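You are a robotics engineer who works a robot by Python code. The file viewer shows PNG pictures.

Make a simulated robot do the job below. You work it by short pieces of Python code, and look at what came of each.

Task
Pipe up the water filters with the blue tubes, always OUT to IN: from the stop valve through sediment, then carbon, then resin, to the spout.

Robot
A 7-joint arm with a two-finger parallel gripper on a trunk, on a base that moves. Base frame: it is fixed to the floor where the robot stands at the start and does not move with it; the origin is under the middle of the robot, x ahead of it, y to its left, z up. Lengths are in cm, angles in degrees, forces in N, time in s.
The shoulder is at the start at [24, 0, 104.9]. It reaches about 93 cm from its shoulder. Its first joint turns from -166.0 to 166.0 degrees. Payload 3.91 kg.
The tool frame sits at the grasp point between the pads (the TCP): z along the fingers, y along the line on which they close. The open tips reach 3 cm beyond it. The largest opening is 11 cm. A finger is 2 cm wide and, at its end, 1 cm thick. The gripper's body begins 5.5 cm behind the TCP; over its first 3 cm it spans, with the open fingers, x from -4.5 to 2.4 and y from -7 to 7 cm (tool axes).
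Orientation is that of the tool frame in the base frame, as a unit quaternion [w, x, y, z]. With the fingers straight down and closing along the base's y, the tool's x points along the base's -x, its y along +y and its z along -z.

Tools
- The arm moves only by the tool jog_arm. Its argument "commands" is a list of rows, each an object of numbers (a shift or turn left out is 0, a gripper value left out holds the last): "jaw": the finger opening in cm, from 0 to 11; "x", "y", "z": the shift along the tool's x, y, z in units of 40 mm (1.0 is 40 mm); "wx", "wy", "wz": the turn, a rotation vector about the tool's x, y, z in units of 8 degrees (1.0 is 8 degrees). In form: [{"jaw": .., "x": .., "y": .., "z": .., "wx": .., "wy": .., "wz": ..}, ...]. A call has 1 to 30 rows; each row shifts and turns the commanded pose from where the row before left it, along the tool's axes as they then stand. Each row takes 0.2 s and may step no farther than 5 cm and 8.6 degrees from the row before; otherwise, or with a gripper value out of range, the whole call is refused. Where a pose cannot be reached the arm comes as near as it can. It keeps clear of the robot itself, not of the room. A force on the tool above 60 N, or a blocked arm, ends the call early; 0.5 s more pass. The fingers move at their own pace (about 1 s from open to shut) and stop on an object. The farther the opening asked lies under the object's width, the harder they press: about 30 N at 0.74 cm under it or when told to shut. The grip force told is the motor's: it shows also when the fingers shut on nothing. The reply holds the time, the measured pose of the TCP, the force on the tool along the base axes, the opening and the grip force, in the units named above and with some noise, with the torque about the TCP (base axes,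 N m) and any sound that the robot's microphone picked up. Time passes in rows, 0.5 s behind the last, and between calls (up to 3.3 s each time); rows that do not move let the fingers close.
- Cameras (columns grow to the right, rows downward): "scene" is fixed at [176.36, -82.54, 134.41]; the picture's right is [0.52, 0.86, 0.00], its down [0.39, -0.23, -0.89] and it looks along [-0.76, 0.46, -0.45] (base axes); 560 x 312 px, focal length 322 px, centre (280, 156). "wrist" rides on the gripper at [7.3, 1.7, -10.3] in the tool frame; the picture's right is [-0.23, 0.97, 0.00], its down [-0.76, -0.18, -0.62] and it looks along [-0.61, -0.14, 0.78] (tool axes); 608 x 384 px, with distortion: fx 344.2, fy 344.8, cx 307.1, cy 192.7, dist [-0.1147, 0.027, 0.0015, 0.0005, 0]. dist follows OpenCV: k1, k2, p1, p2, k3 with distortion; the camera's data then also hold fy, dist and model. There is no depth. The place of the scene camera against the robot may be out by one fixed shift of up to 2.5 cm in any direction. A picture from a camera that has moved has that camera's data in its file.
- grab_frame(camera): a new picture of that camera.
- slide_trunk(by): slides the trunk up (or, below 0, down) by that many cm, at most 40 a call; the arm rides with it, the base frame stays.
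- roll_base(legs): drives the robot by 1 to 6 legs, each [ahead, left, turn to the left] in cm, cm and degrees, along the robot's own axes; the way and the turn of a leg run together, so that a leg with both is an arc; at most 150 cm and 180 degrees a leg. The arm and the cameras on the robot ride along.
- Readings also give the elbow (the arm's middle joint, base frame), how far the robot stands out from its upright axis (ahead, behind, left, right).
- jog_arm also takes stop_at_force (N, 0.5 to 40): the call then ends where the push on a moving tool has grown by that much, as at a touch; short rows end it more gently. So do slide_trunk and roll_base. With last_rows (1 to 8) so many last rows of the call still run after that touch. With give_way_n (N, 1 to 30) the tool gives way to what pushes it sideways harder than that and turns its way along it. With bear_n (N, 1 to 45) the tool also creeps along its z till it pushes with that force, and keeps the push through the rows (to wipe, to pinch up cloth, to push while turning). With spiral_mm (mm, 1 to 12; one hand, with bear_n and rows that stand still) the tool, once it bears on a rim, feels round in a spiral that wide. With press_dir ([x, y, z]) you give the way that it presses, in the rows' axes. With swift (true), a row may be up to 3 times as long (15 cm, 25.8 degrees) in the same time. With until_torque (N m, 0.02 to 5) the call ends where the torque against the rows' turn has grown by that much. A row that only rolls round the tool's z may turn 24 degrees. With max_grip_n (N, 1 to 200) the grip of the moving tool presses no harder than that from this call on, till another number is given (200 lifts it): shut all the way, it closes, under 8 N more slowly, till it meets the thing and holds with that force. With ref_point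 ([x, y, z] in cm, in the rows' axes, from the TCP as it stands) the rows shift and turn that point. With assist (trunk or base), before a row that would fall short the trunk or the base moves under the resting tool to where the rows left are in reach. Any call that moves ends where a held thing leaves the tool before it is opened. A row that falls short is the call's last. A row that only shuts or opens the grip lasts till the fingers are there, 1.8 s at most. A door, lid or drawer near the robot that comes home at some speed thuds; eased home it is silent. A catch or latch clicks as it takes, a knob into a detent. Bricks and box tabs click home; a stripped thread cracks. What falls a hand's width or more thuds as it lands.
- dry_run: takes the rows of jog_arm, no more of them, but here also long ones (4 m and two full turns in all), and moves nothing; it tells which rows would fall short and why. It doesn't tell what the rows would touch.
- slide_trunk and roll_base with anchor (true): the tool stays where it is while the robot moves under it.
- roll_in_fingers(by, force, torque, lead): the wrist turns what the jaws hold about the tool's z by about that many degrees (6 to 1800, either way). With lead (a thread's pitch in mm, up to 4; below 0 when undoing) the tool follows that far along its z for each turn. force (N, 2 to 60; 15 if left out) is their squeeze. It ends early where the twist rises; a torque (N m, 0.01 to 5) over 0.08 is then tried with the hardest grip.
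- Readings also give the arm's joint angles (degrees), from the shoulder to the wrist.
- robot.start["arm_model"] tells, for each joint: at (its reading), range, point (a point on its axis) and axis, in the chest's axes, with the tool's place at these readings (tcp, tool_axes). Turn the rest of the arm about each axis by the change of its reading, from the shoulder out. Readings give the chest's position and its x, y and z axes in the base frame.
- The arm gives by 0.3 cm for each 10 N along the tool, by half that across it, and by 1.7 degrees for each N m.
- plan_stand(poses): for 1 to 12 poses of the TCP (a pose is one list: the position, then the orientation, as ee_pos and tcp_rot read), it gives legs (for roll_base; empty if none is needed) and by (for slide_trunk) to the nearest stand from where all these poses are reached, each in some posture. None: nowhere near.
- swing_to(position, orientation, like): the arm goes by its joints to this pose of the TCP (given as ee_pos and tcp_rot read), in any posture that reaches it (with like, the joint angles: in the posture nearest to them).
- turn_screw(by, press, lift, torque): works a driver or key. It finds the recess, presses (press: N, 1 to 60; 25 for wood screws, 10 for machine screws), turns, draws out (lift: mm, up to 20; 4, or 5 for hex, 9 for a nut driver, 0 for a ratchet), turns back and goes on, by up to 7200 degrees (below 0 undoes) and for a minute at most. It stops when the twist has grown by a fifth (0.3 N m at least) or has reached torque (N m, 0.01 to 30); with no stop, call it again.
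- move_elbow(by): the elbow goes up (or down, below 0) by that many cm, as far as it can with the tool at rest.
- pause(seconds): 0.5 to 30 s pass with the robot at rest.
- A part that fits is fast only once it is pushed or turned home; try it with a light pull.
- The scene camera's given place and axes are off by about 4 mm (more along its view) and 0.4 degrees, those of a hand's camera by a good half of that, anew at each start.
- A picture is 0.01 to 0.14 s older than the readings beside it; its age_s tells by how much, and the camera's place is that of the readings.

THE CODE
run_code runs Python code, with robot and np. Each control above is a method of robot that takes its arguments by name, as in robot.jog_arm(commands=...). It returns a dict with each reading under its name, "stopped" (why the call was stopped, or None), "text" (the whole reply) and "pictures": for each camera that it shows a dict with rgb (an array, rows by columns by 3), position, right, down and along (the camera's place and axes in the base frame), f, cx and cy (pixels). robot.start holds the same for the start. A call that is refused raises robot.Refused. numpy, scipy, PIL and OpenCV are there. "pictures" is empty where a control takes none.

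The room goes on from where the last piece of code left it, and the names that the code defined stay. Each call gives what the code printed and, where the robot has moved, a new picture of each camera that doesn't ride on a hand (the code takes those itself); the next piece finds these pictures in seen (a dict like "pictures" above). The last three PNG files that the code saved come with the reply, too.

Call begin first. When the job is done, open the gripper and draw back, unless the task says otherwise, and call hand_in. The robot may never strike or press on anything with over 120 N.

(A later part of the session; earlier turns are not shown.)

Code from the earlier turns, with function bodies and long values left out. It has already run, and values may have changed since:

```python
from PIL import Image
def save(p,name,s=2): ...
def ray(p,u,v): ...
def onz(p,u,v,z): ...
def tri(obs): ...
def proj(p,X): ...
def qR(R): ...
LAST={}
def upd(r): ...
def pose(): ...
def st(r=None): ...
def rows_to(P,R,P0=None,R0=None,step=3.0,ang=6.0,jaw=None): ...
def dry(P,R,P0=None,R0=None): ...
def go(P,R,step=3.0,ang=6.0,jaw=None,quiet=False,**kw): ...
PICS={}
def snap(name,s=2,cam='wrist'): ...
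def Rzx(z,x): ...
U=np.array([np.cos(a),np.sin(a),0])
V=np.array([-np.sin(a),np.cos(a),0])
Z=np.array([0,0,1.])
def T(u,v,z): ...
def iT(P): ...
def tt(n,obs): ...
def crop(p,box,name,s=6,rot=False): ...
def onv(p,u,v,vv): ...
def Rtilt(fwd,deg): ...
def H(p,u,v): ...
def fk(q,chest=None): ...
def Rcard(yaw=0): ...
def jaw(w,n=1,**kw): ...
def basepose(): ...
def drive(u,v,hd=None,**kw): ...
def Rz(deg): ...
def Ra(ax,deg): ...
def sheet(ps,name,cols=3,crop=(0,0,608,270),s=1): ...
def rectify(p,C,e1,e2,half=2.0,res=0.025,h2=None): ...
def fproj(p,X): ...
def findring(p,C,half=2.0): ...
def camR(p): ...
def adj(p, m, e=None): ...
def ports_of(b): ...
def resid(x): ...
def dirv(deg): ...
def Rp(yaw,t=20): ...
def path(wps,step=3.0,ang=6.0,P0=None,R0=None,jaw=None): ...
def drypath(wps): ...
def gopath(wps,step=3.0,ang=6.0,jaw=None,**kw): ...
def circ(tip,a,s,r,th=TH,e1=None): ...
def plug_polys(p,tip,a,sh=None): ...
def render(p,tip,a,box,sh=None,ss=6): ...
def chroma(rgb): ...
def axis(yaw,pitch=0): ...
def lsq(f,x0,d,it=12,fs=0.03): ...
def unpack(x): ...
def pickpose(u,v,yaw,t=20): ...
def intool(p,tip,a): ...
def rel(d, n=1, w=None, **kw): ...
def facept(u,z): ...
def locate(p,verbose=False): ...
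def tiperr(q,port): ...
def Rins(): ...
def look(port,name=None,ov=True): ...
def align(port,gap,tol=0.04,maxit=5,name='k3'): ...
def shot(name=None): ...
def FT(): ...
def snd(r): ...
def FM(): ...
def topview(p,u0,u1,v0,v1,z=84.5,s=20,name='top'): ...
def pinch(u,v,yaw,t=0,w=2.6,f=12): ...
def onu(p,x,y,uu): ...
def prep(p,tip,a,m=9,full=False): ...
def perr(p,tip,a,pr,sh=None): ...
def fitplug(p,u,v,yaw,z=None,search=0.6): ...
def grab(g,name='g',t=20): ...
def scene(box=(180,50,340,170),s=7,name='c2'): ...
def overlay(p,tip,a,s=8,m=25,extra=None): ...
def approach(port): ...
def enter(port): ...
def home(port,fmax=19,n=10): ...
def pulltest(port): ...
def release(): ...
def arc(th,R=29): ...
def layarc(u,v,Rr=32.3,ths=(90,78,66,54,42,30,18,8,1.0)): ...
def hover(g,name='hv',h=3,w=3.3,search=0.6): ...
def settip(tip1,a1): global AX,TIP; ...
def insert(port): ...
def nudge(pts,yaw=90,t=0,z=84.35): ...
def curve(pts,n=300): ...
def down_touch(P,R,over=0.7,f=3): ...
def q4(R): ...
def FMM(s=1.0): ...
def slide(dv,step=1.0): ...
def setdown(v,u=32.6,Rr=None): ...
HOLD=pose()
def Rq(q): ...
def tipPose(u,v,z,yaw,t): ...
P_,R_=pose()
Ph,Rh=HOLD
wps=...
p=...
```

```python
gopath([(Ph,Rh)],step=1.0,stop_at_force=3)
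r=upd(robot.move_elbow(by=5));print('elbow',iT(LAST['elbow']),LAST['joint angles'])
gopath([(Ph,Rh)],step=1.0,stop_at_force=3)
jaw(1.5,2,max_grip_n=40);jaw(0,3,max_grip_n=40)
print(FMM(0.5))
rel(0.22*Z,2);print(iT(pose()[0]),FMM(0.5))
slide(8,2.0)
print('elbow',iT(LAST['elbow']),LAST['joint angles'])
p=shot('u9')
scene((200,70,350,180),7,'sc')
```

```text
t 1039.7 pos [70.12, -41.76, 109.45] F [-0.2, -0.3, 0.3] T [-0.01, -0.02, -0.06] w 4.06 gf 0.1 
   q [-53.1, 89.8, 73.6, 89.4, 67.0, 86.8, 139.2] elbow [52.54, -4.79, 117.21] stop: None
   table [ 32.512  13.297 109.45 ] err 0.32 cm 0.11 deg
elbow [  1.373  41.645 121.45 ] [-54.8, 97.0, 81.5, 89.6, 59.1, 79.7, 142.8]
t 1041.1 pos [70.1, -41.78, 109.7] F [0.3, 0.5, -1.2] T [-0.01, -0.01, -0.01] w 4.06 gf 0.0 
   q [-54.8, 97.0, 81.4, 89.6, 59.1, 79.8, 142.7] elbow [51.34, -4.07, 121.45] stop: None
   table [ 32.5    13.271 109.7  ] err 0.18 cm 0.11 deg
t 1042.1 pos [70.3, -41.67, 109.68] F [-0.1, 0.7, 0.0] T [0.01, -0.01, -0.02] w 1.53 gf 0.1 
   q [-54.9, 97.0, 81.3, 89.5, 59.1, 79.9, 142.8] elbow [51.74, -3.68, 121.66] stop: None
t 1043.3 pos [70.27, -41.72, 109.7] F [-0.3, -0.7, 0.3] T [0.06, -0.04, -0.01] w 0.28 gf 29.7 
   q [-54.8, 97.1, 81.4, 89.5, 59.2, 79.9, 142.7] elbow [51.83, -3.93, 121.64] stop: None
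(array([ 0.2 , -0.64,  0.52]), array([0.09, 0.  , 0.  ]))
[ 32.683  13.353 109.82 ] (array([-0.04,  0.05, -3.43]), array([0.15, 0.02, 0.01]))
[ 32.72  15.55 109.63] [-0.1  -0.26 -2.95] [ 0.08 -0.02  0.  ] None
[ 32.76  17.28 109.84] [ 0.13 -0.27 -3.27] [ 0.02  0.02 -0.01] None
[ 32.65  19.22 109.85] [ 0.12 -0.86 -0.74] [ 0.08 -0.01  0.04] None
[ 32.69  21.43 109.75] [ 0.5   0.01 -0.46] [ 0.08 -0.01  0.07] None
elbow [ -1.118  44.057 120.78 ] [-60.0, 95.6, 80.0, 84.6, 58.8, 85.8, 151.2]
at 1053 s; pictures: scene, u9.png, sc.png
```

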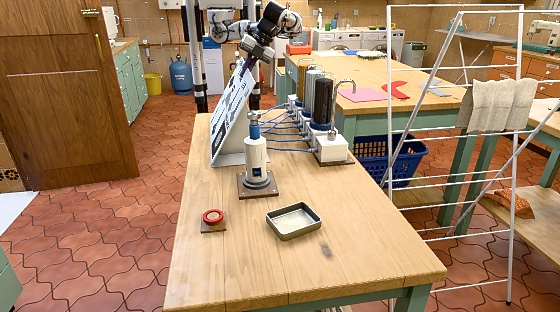

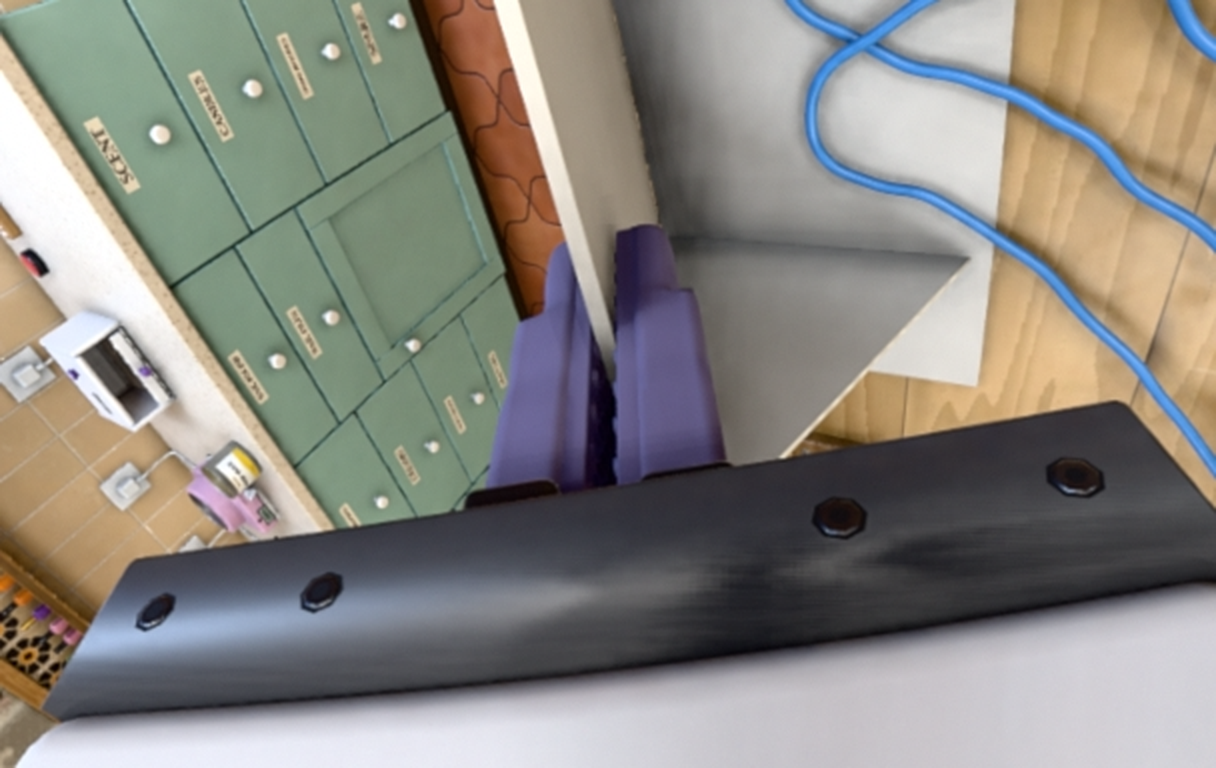

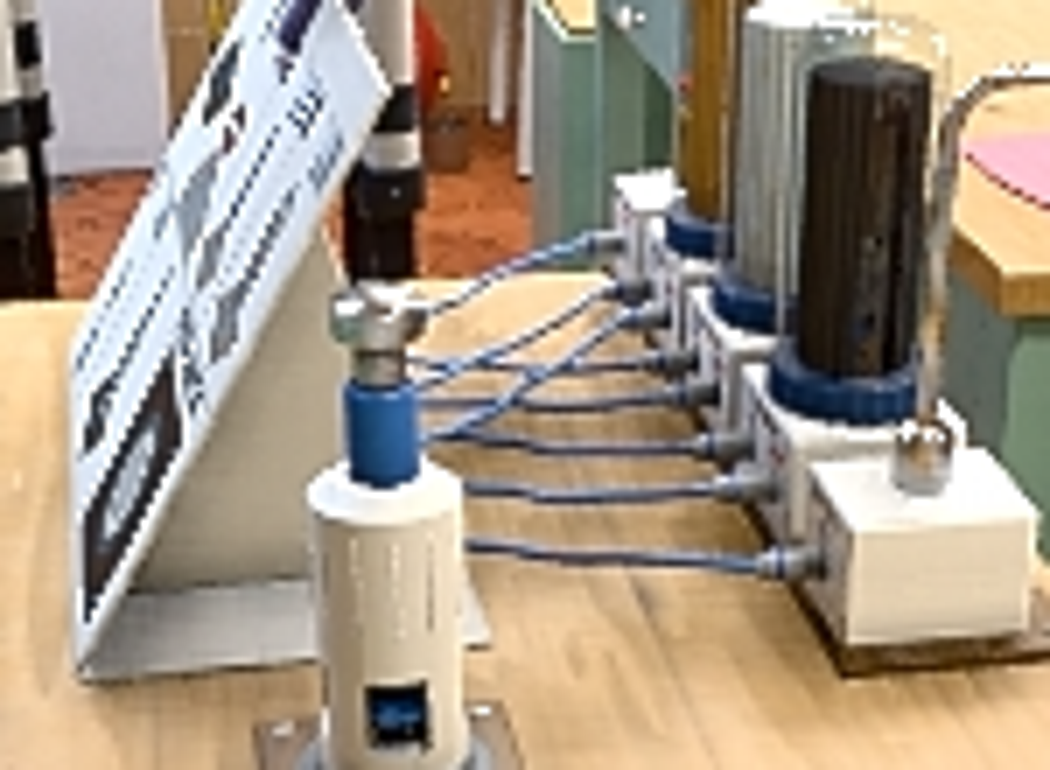

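```python
rel(0.1*Z+0.6*U,2)
slide(7.5,1.25)
print('elbow',iT(LAST['elbow']),LAST['joint angles'])
p=shot('u9')
scene((200,70,350,180),7,'sc')
```

```text
[ 33.19  22.62 109.92] [-0.18 -0.54 -3.24] [ 0.1  -0.01  0.05] None
[ 33.14  23.82 109.88] [-0.24 -0.09 -3.14] [ 0.08 -0.02  0.03] None
[ 33.29  25.08 109.74] [ 0.4  -0.18 -3.21] [ 0.11 -0.02  0.02] None
[ 33.19  26.49 109.95] [ 0.21 -0.77 -3.32] [ 0.09 -0.04  0.05] None
[ 33.21  27.66 109.72] [-0.01 -0.56 -3.28] [ 0.14 -0.04  0.03] None
[ 33.21  28.95 109.63] [-0.01 -0.55 -3.1 ] [ 0.08 -0.08  0.03] None
elbow [ -2.224  44.615 120.39 ] [-62.4, 95.4, 80.2, 75.8, 58.0, 91.3, 160.9]
at 1064 s; pictures: scene, u9.png, sc.png
```

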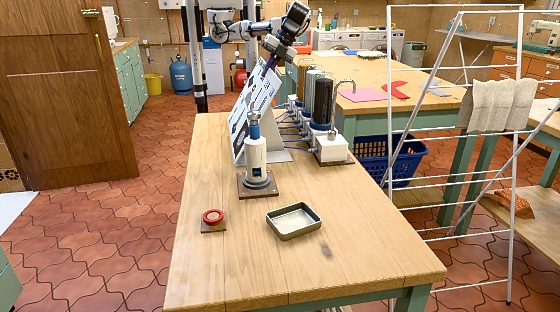

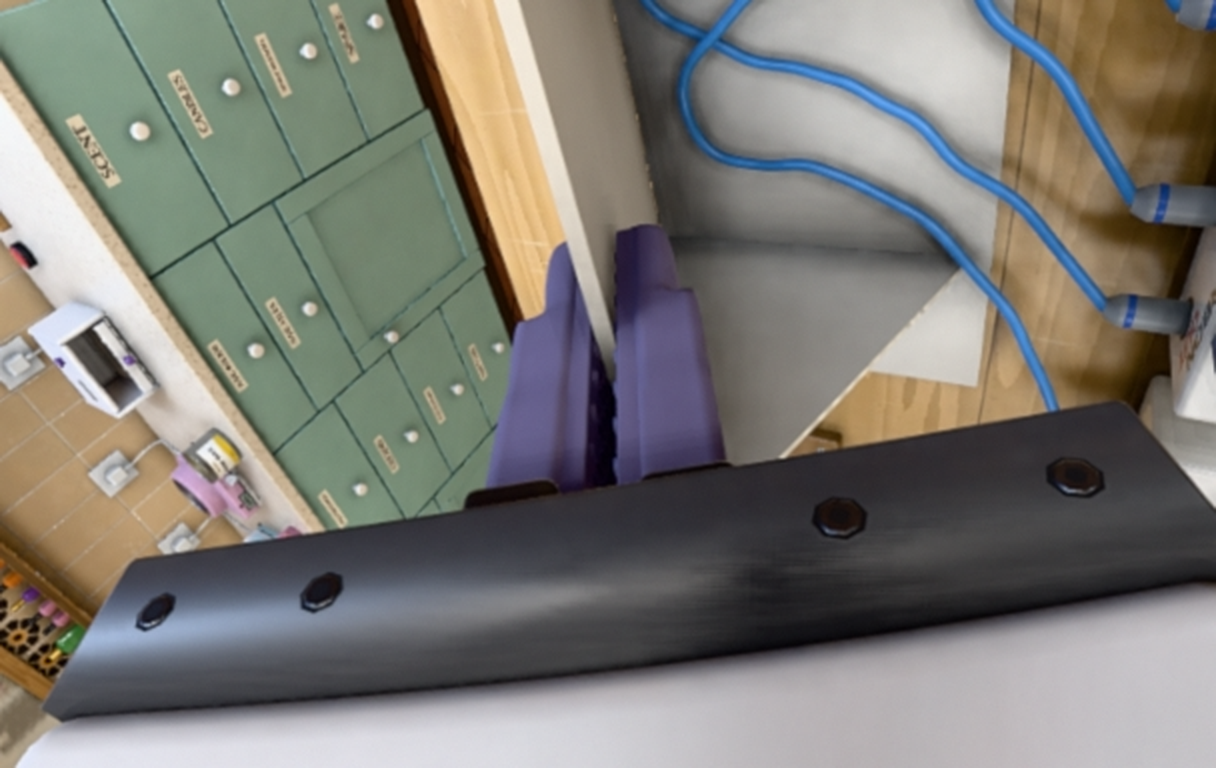

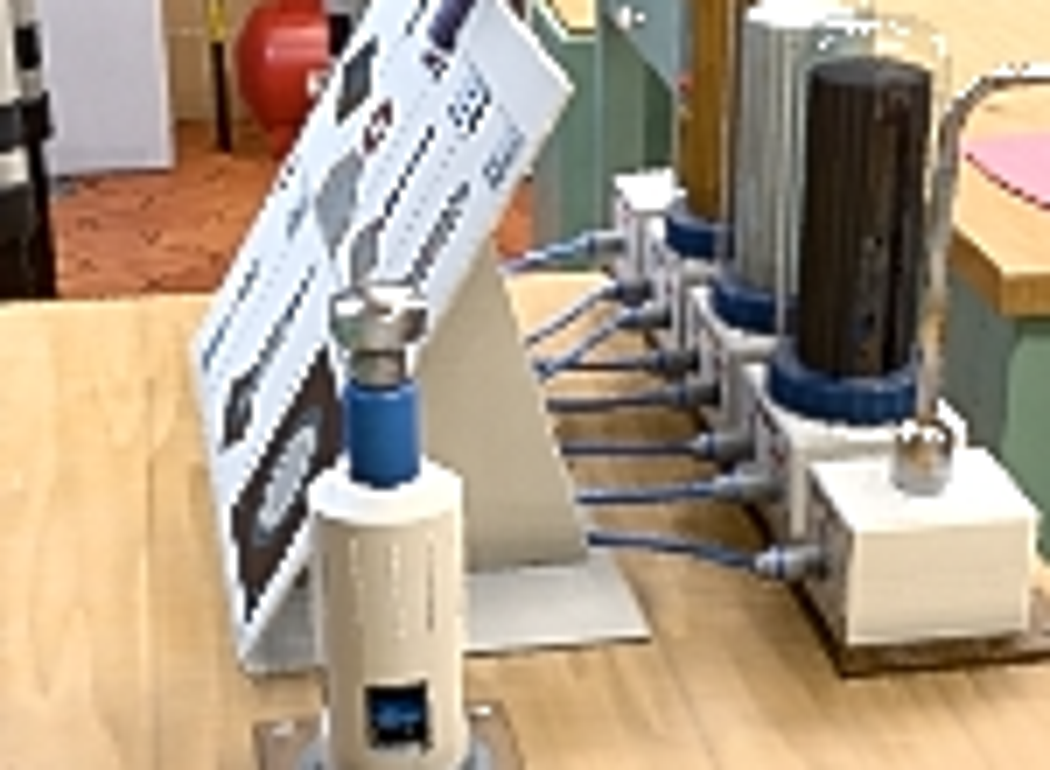

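```python
for k in range(8):
    rel(-0.06*Z);F_,M_=FMM(0.5);print(np.round(iT(pose()[0]),2),F_,M_)
    if F_[2]>-1.0: break
jaw(1.0,2);jaw(3.5,2);print(FMM(0.5))
HOLD2=pose();P_,R_=HOLD2
p=shot('u12')
gopath([(P_-6*R_[:,2],R_),(P_-6*R_[:,2]+6*Z,R_)],step=1.5,stop_at_force=4);print('elbow',iT(LAST['elbow']))
s0=robot.start['pictures']['scene']['rgb'];s1=robot.grab_frame(camera='scene')['pictures']['scene']['rgb']
S1=s1.copy()
Image.fromarray(np.hstack([s0[45:205,215:365],s1[45:205,215:365]])).resize((1500,800),Image.BICUBIC).save('cmp.png')
```

```text
[ 33.21  28.95 109.63] [-0.25 -0.51 -3.27] [ 0.1  -0.09  0.02]
[ 33.14  28.86 109.83] [-0.8  -0.86 -0.41] [ 0.08 -0.08  0.02]
t 1067.1 pos [76.26, -27.33, 109.61] F [0.0, 0.2, 0.3] T [-0.02, 0.0, -0.01] w 0.96 gf 0.0 
   q [-62.4, 95.3, 80.2, 75.9, 58.1, 91.2, 160.8] elbow [49.15, 0.13, 120.59] stop: None
t 1068.1 pos [76.26, -27.33, 109.61] F [0.6, 0.1, 0.4] T [-0.01, -0.02, -0.02] w 3.47 gf 0.0 
   q [-62.4, 95.3, 80.2, 75.9, 58.1, 91.2, 160.9] elbow [48.91, 0.32, 120.37] stop: None
(array([ 0.4 ,  0.02, -0.34]), array([0.03, 0.  , 0.01]))
t 1074.5 pos [77.37, -24.55, 120.88] F [0.6, -0.1, 0.5] T [-0.01, 0.04, -0.02] w 3.47 gf 0.0 
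   q [-59.1, 103.6, 74.2, 62.7, 53.7, 103.0, 162.7] elbow [49.47, -2.21, 126.01] stop: None
   table [ 33.048  31.964 120.88 ] err 0.16 cm 0.16 deg
elbow [ -1.043  42.703 126.01 ]
at 1074 s; pictures: scene, u12.png, cmp.png
```

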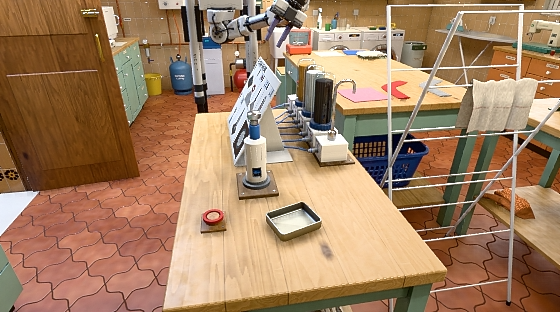

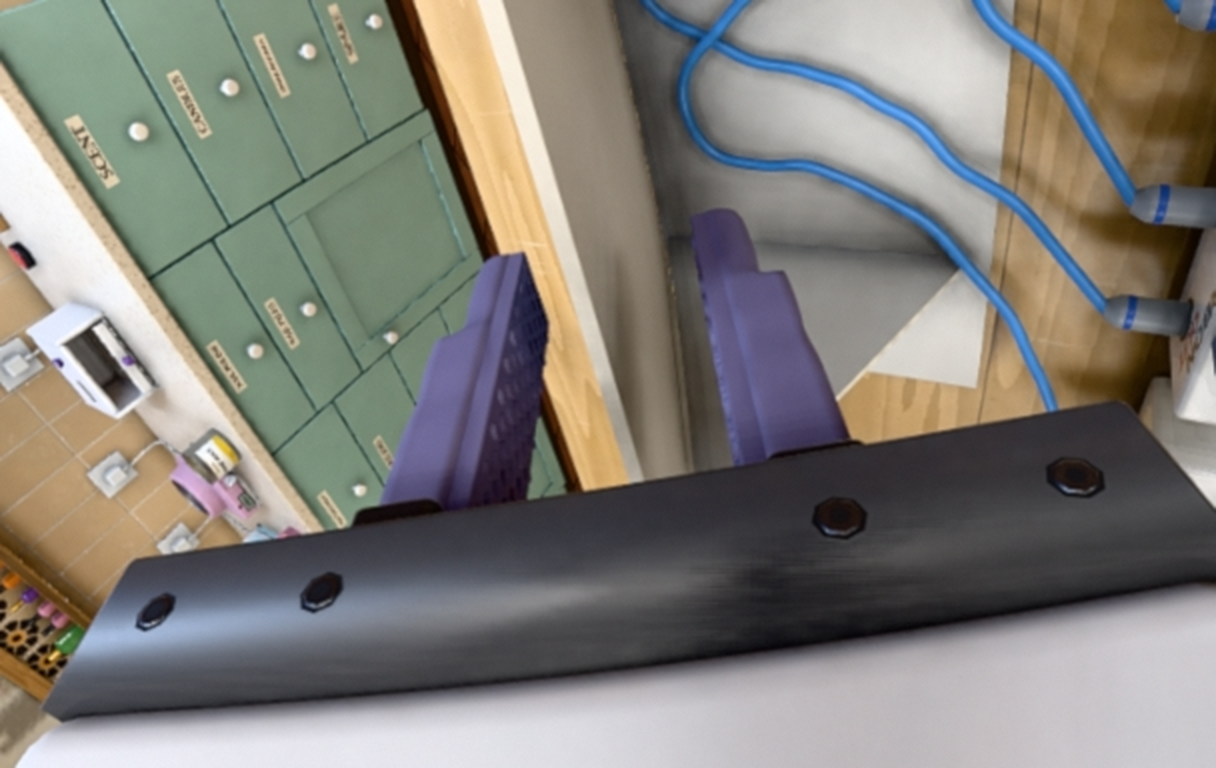

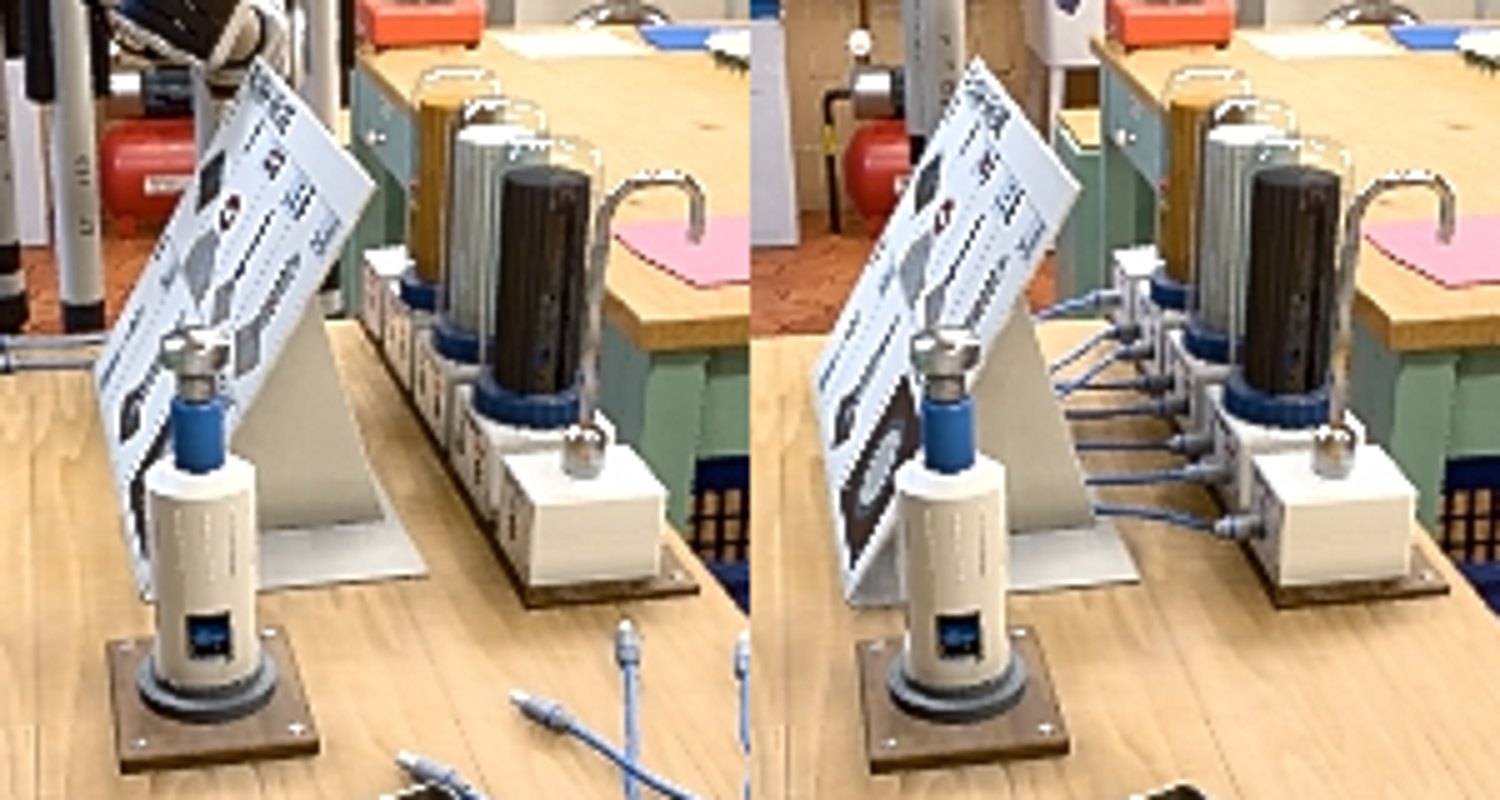

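```python
ims=[]
for nm,u_ in (('z1',42),('z2',27),('z3',12)):
    wps=[(T(u_,35,118),Rp(0,-18))]
    if drypath(wps):
        gopath(wps,jaw=10,stop_at_force=6)
        p=shot(nm)
```

```text
5 would fall short: row 3, 4, 5 (row 3: joint 6, 7 at its end (1 is at the shoulder); short by 1.6 cm and 6.0 degrees; no clear posture reaches the last pose from here; it does with the base 10.0 cm ahead and 0.0 to the left; it does with the tool turned by [11.0, -27.0, -7.0] degrees about the base axes; with assist the robot looks for a place from which the rows are in reach)
5 every row is in reach
t 1077.9 pos [72.84, -19.5, 117.9] F [0.1, -0.2, -0.1] T [0.0, -0.03, -0.03] w 9.99 gf 0.0 
   q [-58.6, 114.0, 89.6, 71.4, 62.3, 115.2, 163.6] elbow [48.2, -3.05, 131.15] stop: None
   table [ 26.998  35.034 117.9  ] err 0.11 cm 0.23 deg
3 every row is in reach
t 1084.9 pos [58.75, -14.0, 118.17] F [-0.1, 1.1, 0.0] T [0.01, 0.03, -0.01] w 9.99 gf 0.1 
   q [-84.3, 112.8, 75.3, 104.0, 56.0, 113.8, 152.9] elbow [37.97, 7.02, 131.39] stop: None
   table [ 11.873  35.067 118.17 ] err 0.22 cm 0.29 deg
at 1085 s; pictures: scene, z2.png, z3.png
```

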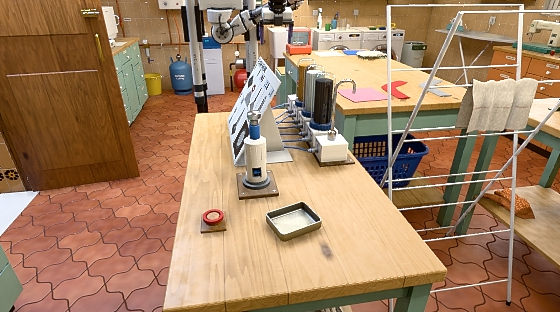

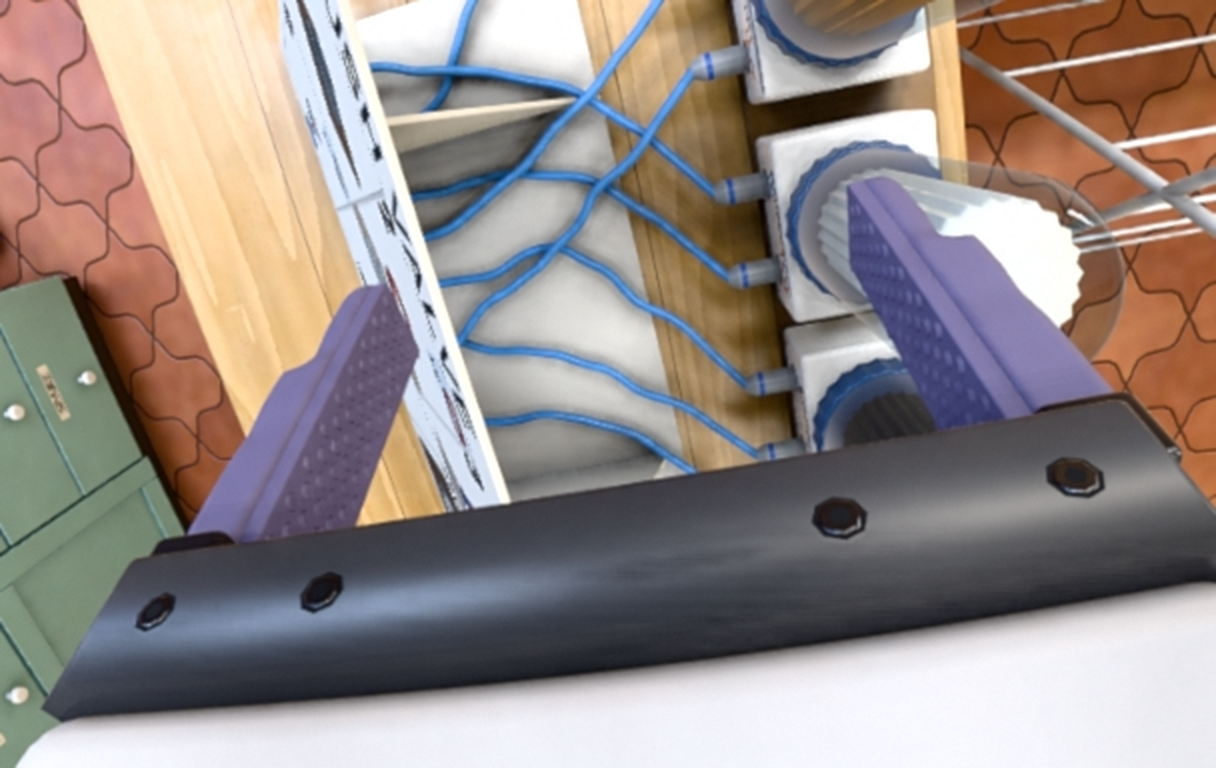

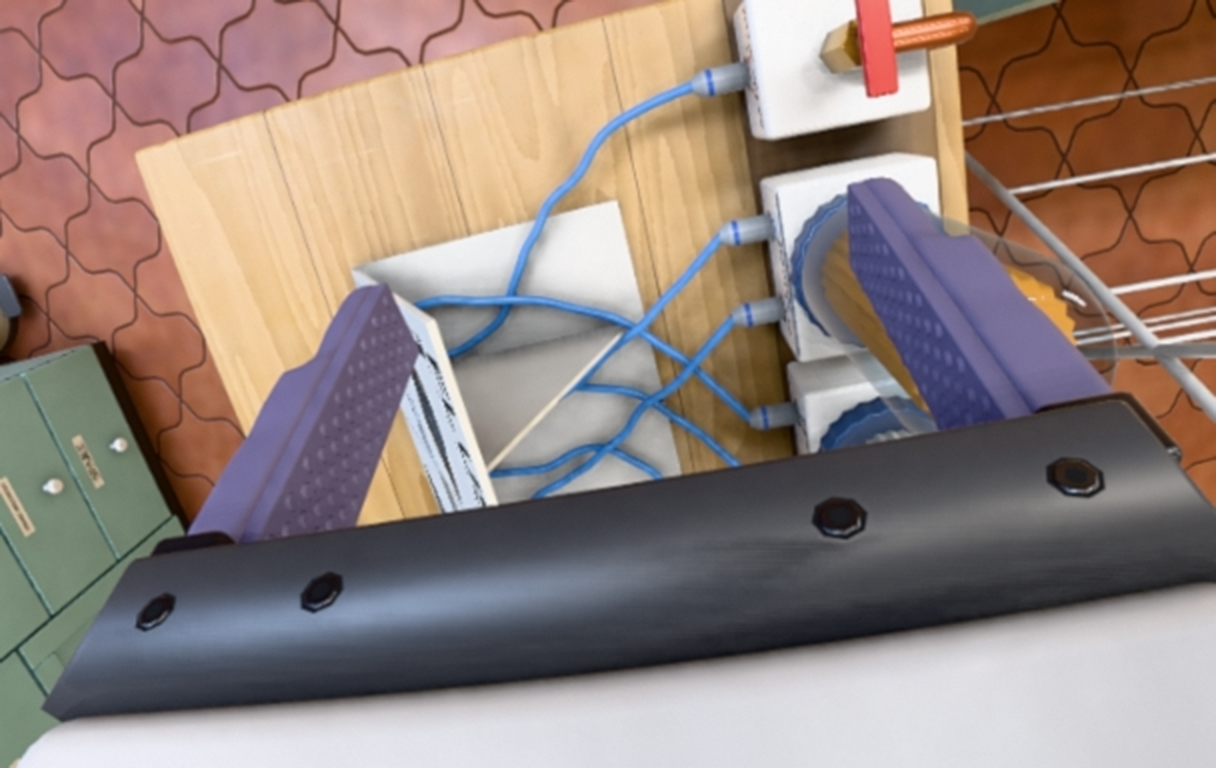

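```python
wps=[(T(30,33,118),Rp(15,0)),(T(46,35,117),Rp(15,3))]
if drypath(wps):
    gopath(wps,jaw=10,stop_at_force=6)
    p=shot('z1')
    a=topview(PICS['z3'],2,32,34,44,z=87.43,s=40,name=None)
    b=topview(PICS['z2'],18,48,34,44,z=87.43,s=40,name=None)
    c=topview(p,32,62,34,44,z=87.43,s=40,name=None)
    Image.fromarray(np.vstack([a,b,c])).save('plugs.png')
```

```text
8 would fall short: row 8 (row 8: joint 7 at its end (1 is at the shoulder); short by 0.9 cm and 0.0 degrees; no clear posture reaches the last pose from here; it does with the base 10.0 cm ahead and 0.0 to the left; it does with the tool turned by [19.0, -24.0, 1.0] degrees about the base axes; with assist the robot looks for a place from which the rows are in reach)
at 1085 s; pictures: scene
```

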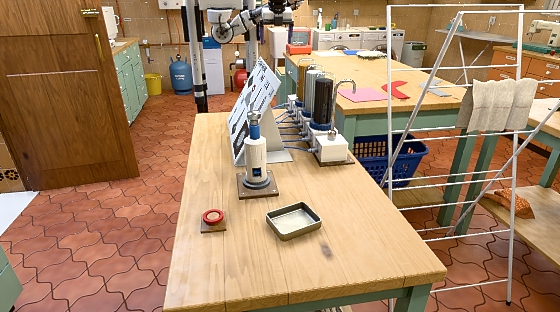

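```python
wps=[(T(30,33,118),Rp(15,0)),(T(41,35,117),Rp(15,6))]
if drypath(wps):
    gopath(wps,jaw=10,stop_at_force=6)
    p=shot('z1')
    a_=topview(PICS['z3'],2,32,34,44,z=87.43,s=40,name=None)
    b_=topview(PICS['z2'],18,48,34,44,z=87.43,s=40,name=None)
    c_=topview(p,32,62,34,44,z=87.43,s=40,name=None)
    Image.fromarray(np.vstack([a_,b_,c_])).save('plugs.png')
```

```text
7 every row is in reach
t 1097.6 pos [85.9, -24.91, 116.79] F [0.9, -0.1, -1.0] T [-0.01, 0.01, -0.01] w 9.99 gf 0.0 
   q [-45.9, 109.5, 89.1, 53.0, 77.0, 97.4, 156.5] elbow [52.08, -9.84, 128.91] stop: None
   table [ 41.13   34.713 116.79 ] err 0.38 cm 0.70 deg
at 1098 s; pictures: scene, z1.png, plugs.png
```

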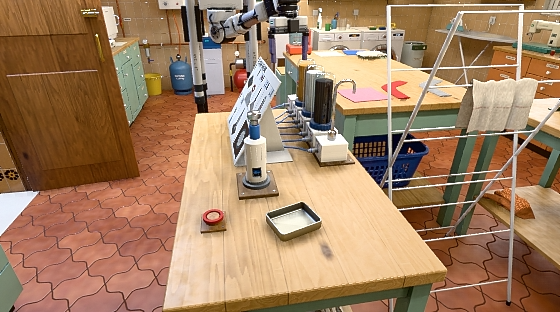

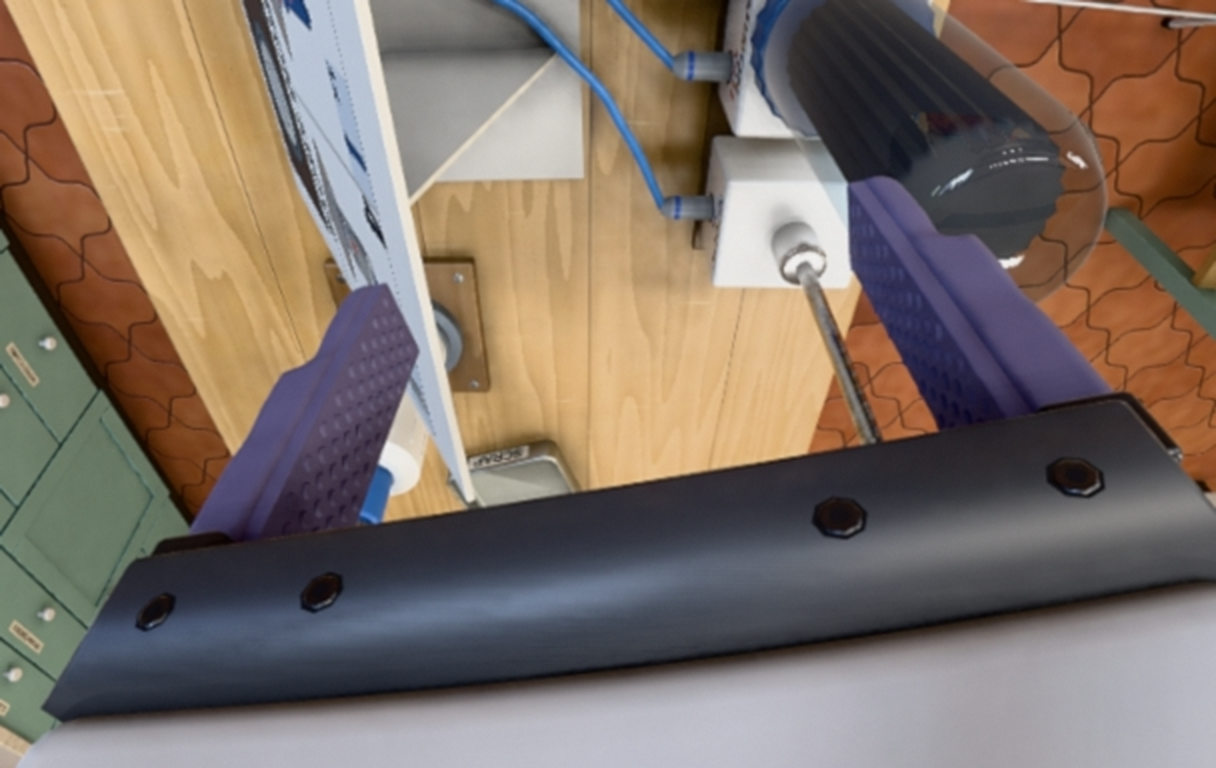

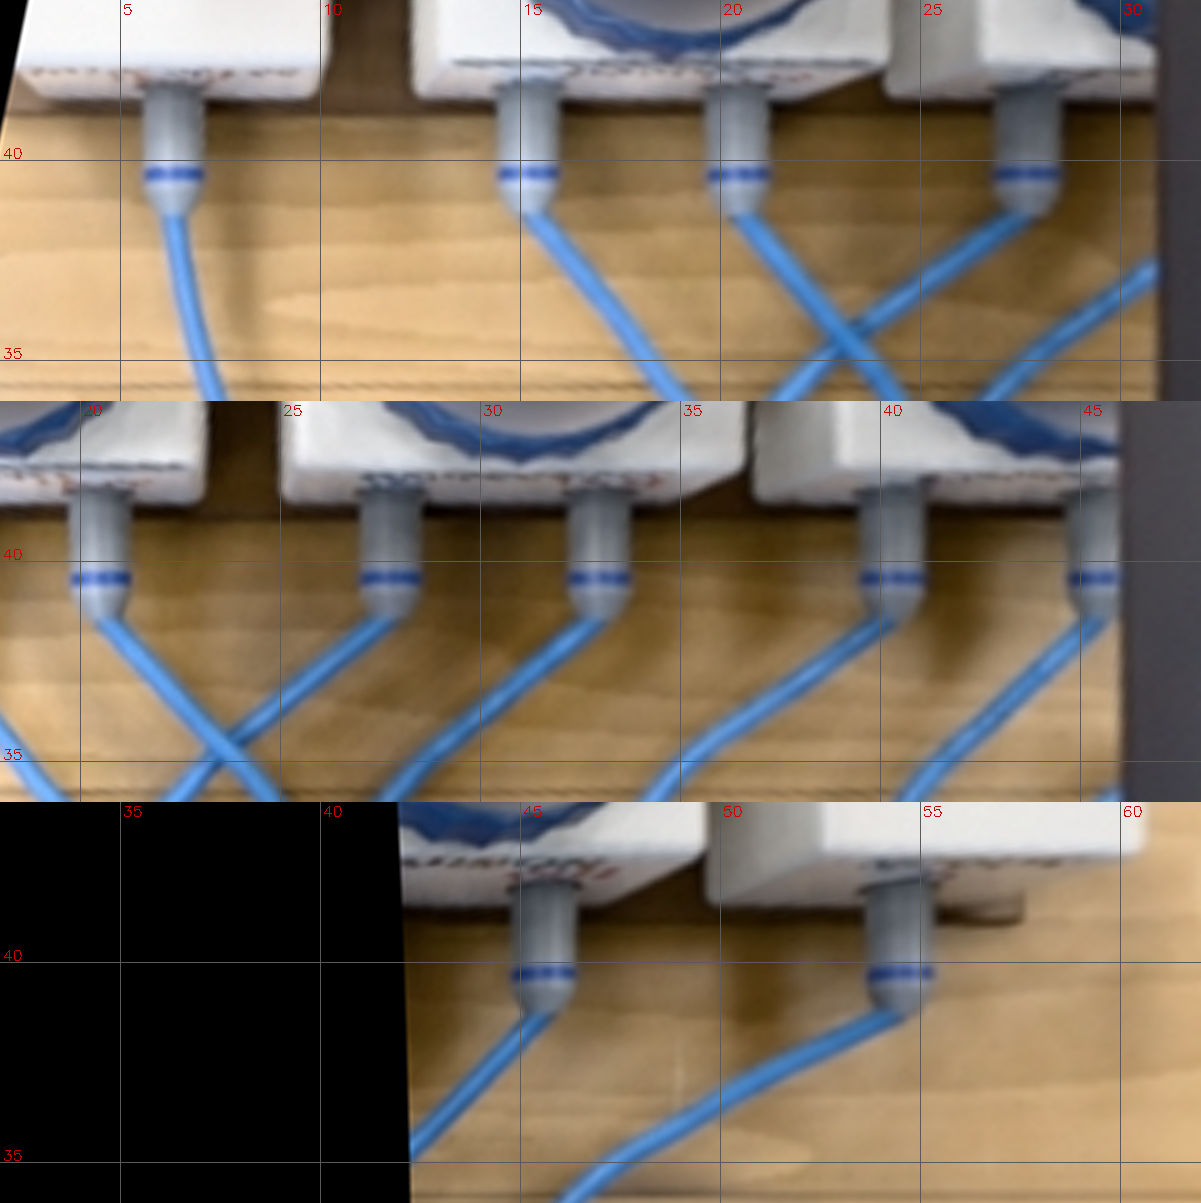

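```python
wps=[(T(30,28,123),Rp(15,0)),(T(10,15,124),Rp(20,0))]
if drypath(wps): gopath(wps,jaw=10,stop_at_force=6)
drive(-66,15)
upd(robot.pause(seconds=20))
s2=robot.grab_frame(camera='scene')['pictures']['scene']['rgb']
Image.fromarray(np.hstack([S1[45:205,215:365],s2[45:205,215:365]])).resize((1500,800),Image.BICUBIC).save('cmp.png')
Image.fromarray(np.vstack([s0,s2])).resize((1120,1248),Image.BICUBIC).save('cmp2.png')
st()
```

```text
8 every row is in reach
t 1113.8 pos [49.73, -32.06, 123.74] F [0.7, -0.8, -0.2] T [0.0, -0.02, -0.02] w 9.99 gf 0.1 
   q [-72.9, 116.9, 56.3, 119.7, 49.6, 101.8, 100.3] elbow [41.6, 2.1, 134.52] stop: None
   table [  9.994  14.967 123.74 ] err 0.26 cm 0.39 deg
base [-65.6  15.1  -0.4] tcp [ -9.758  15.093 123.72 ] stands out [60.9, 34.0, 36.2, 34.0]
t 1135.7 pos [31.35, -24.8, 123.7] F [0.8, 0.2, 0.2] T [0.01, -0.04, 0.0] w 9.99 gf 0.1 
   q [-72.8, 116.9, 56.4, 119.6, 49.6, 101.8, 100.4] elbow [23.32, 9.13, 134.42] stop: None
at 1136 s; pictures: scene, cmp.png, cmp2.png
```

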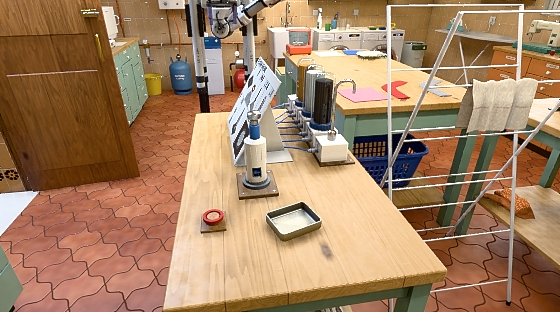

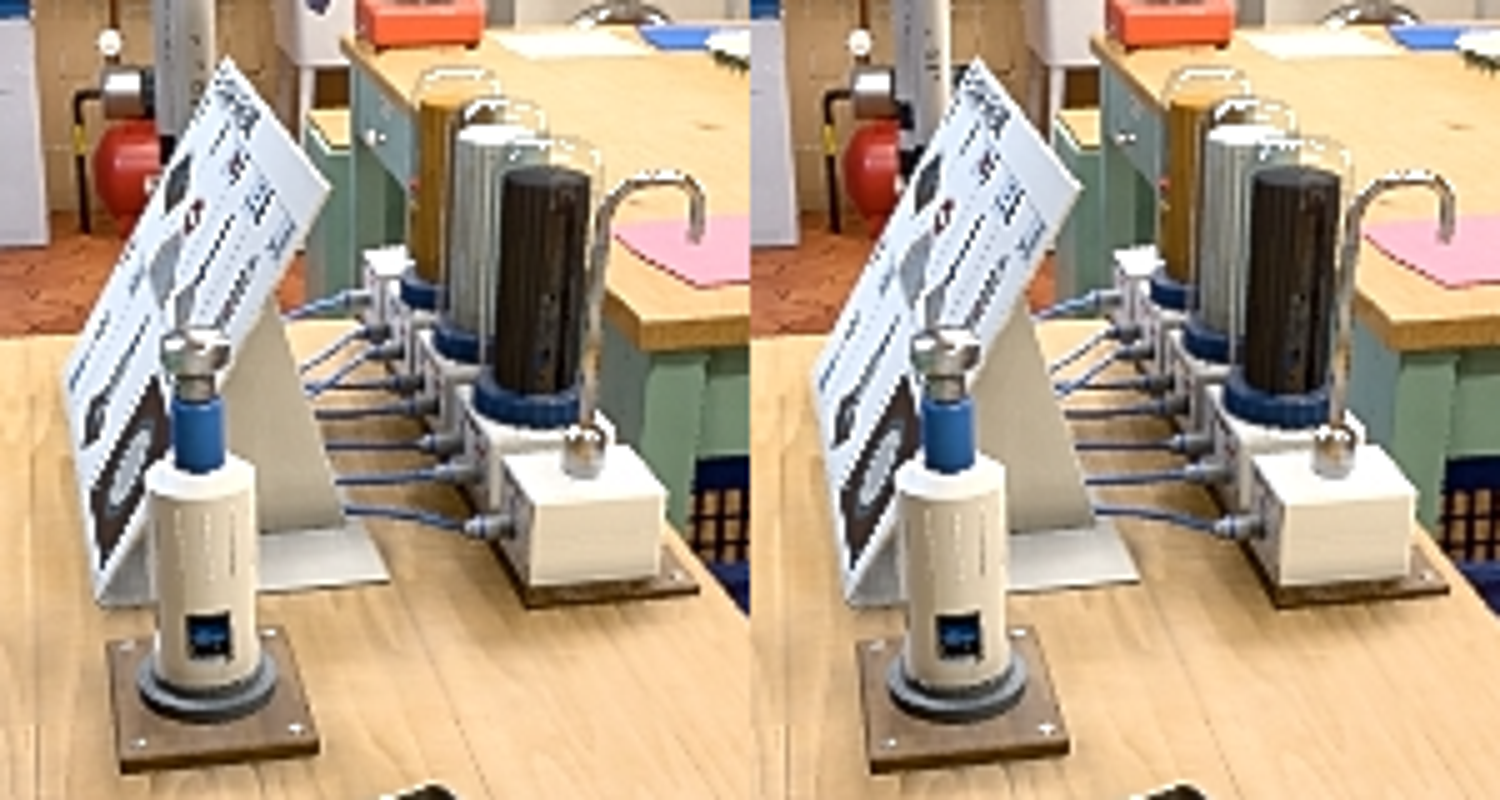

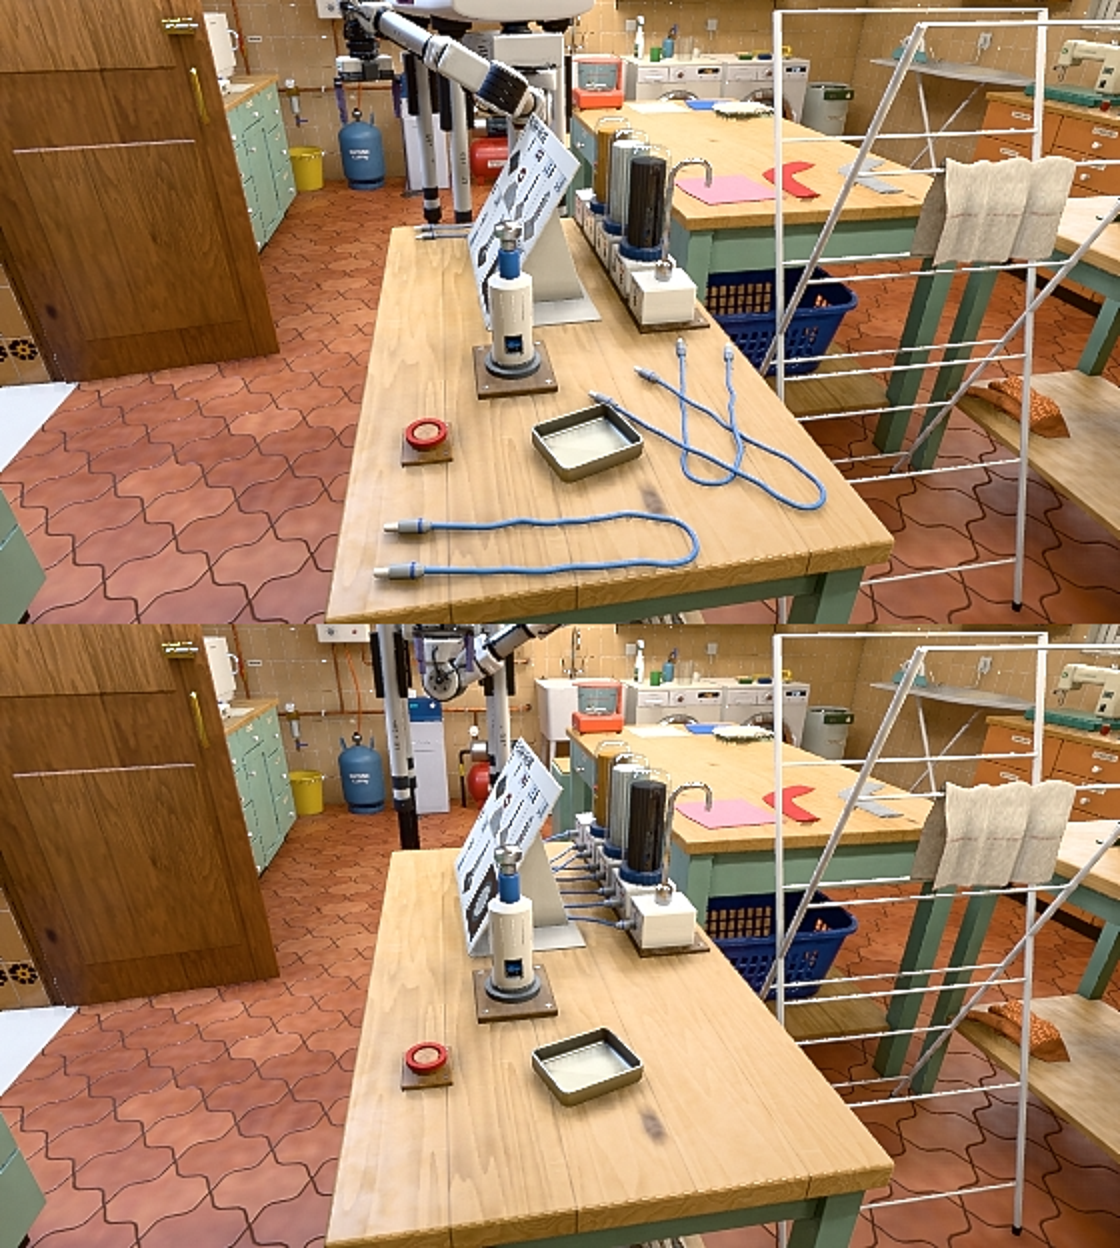

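Request:
hand_in()

```text
Handed in.
```

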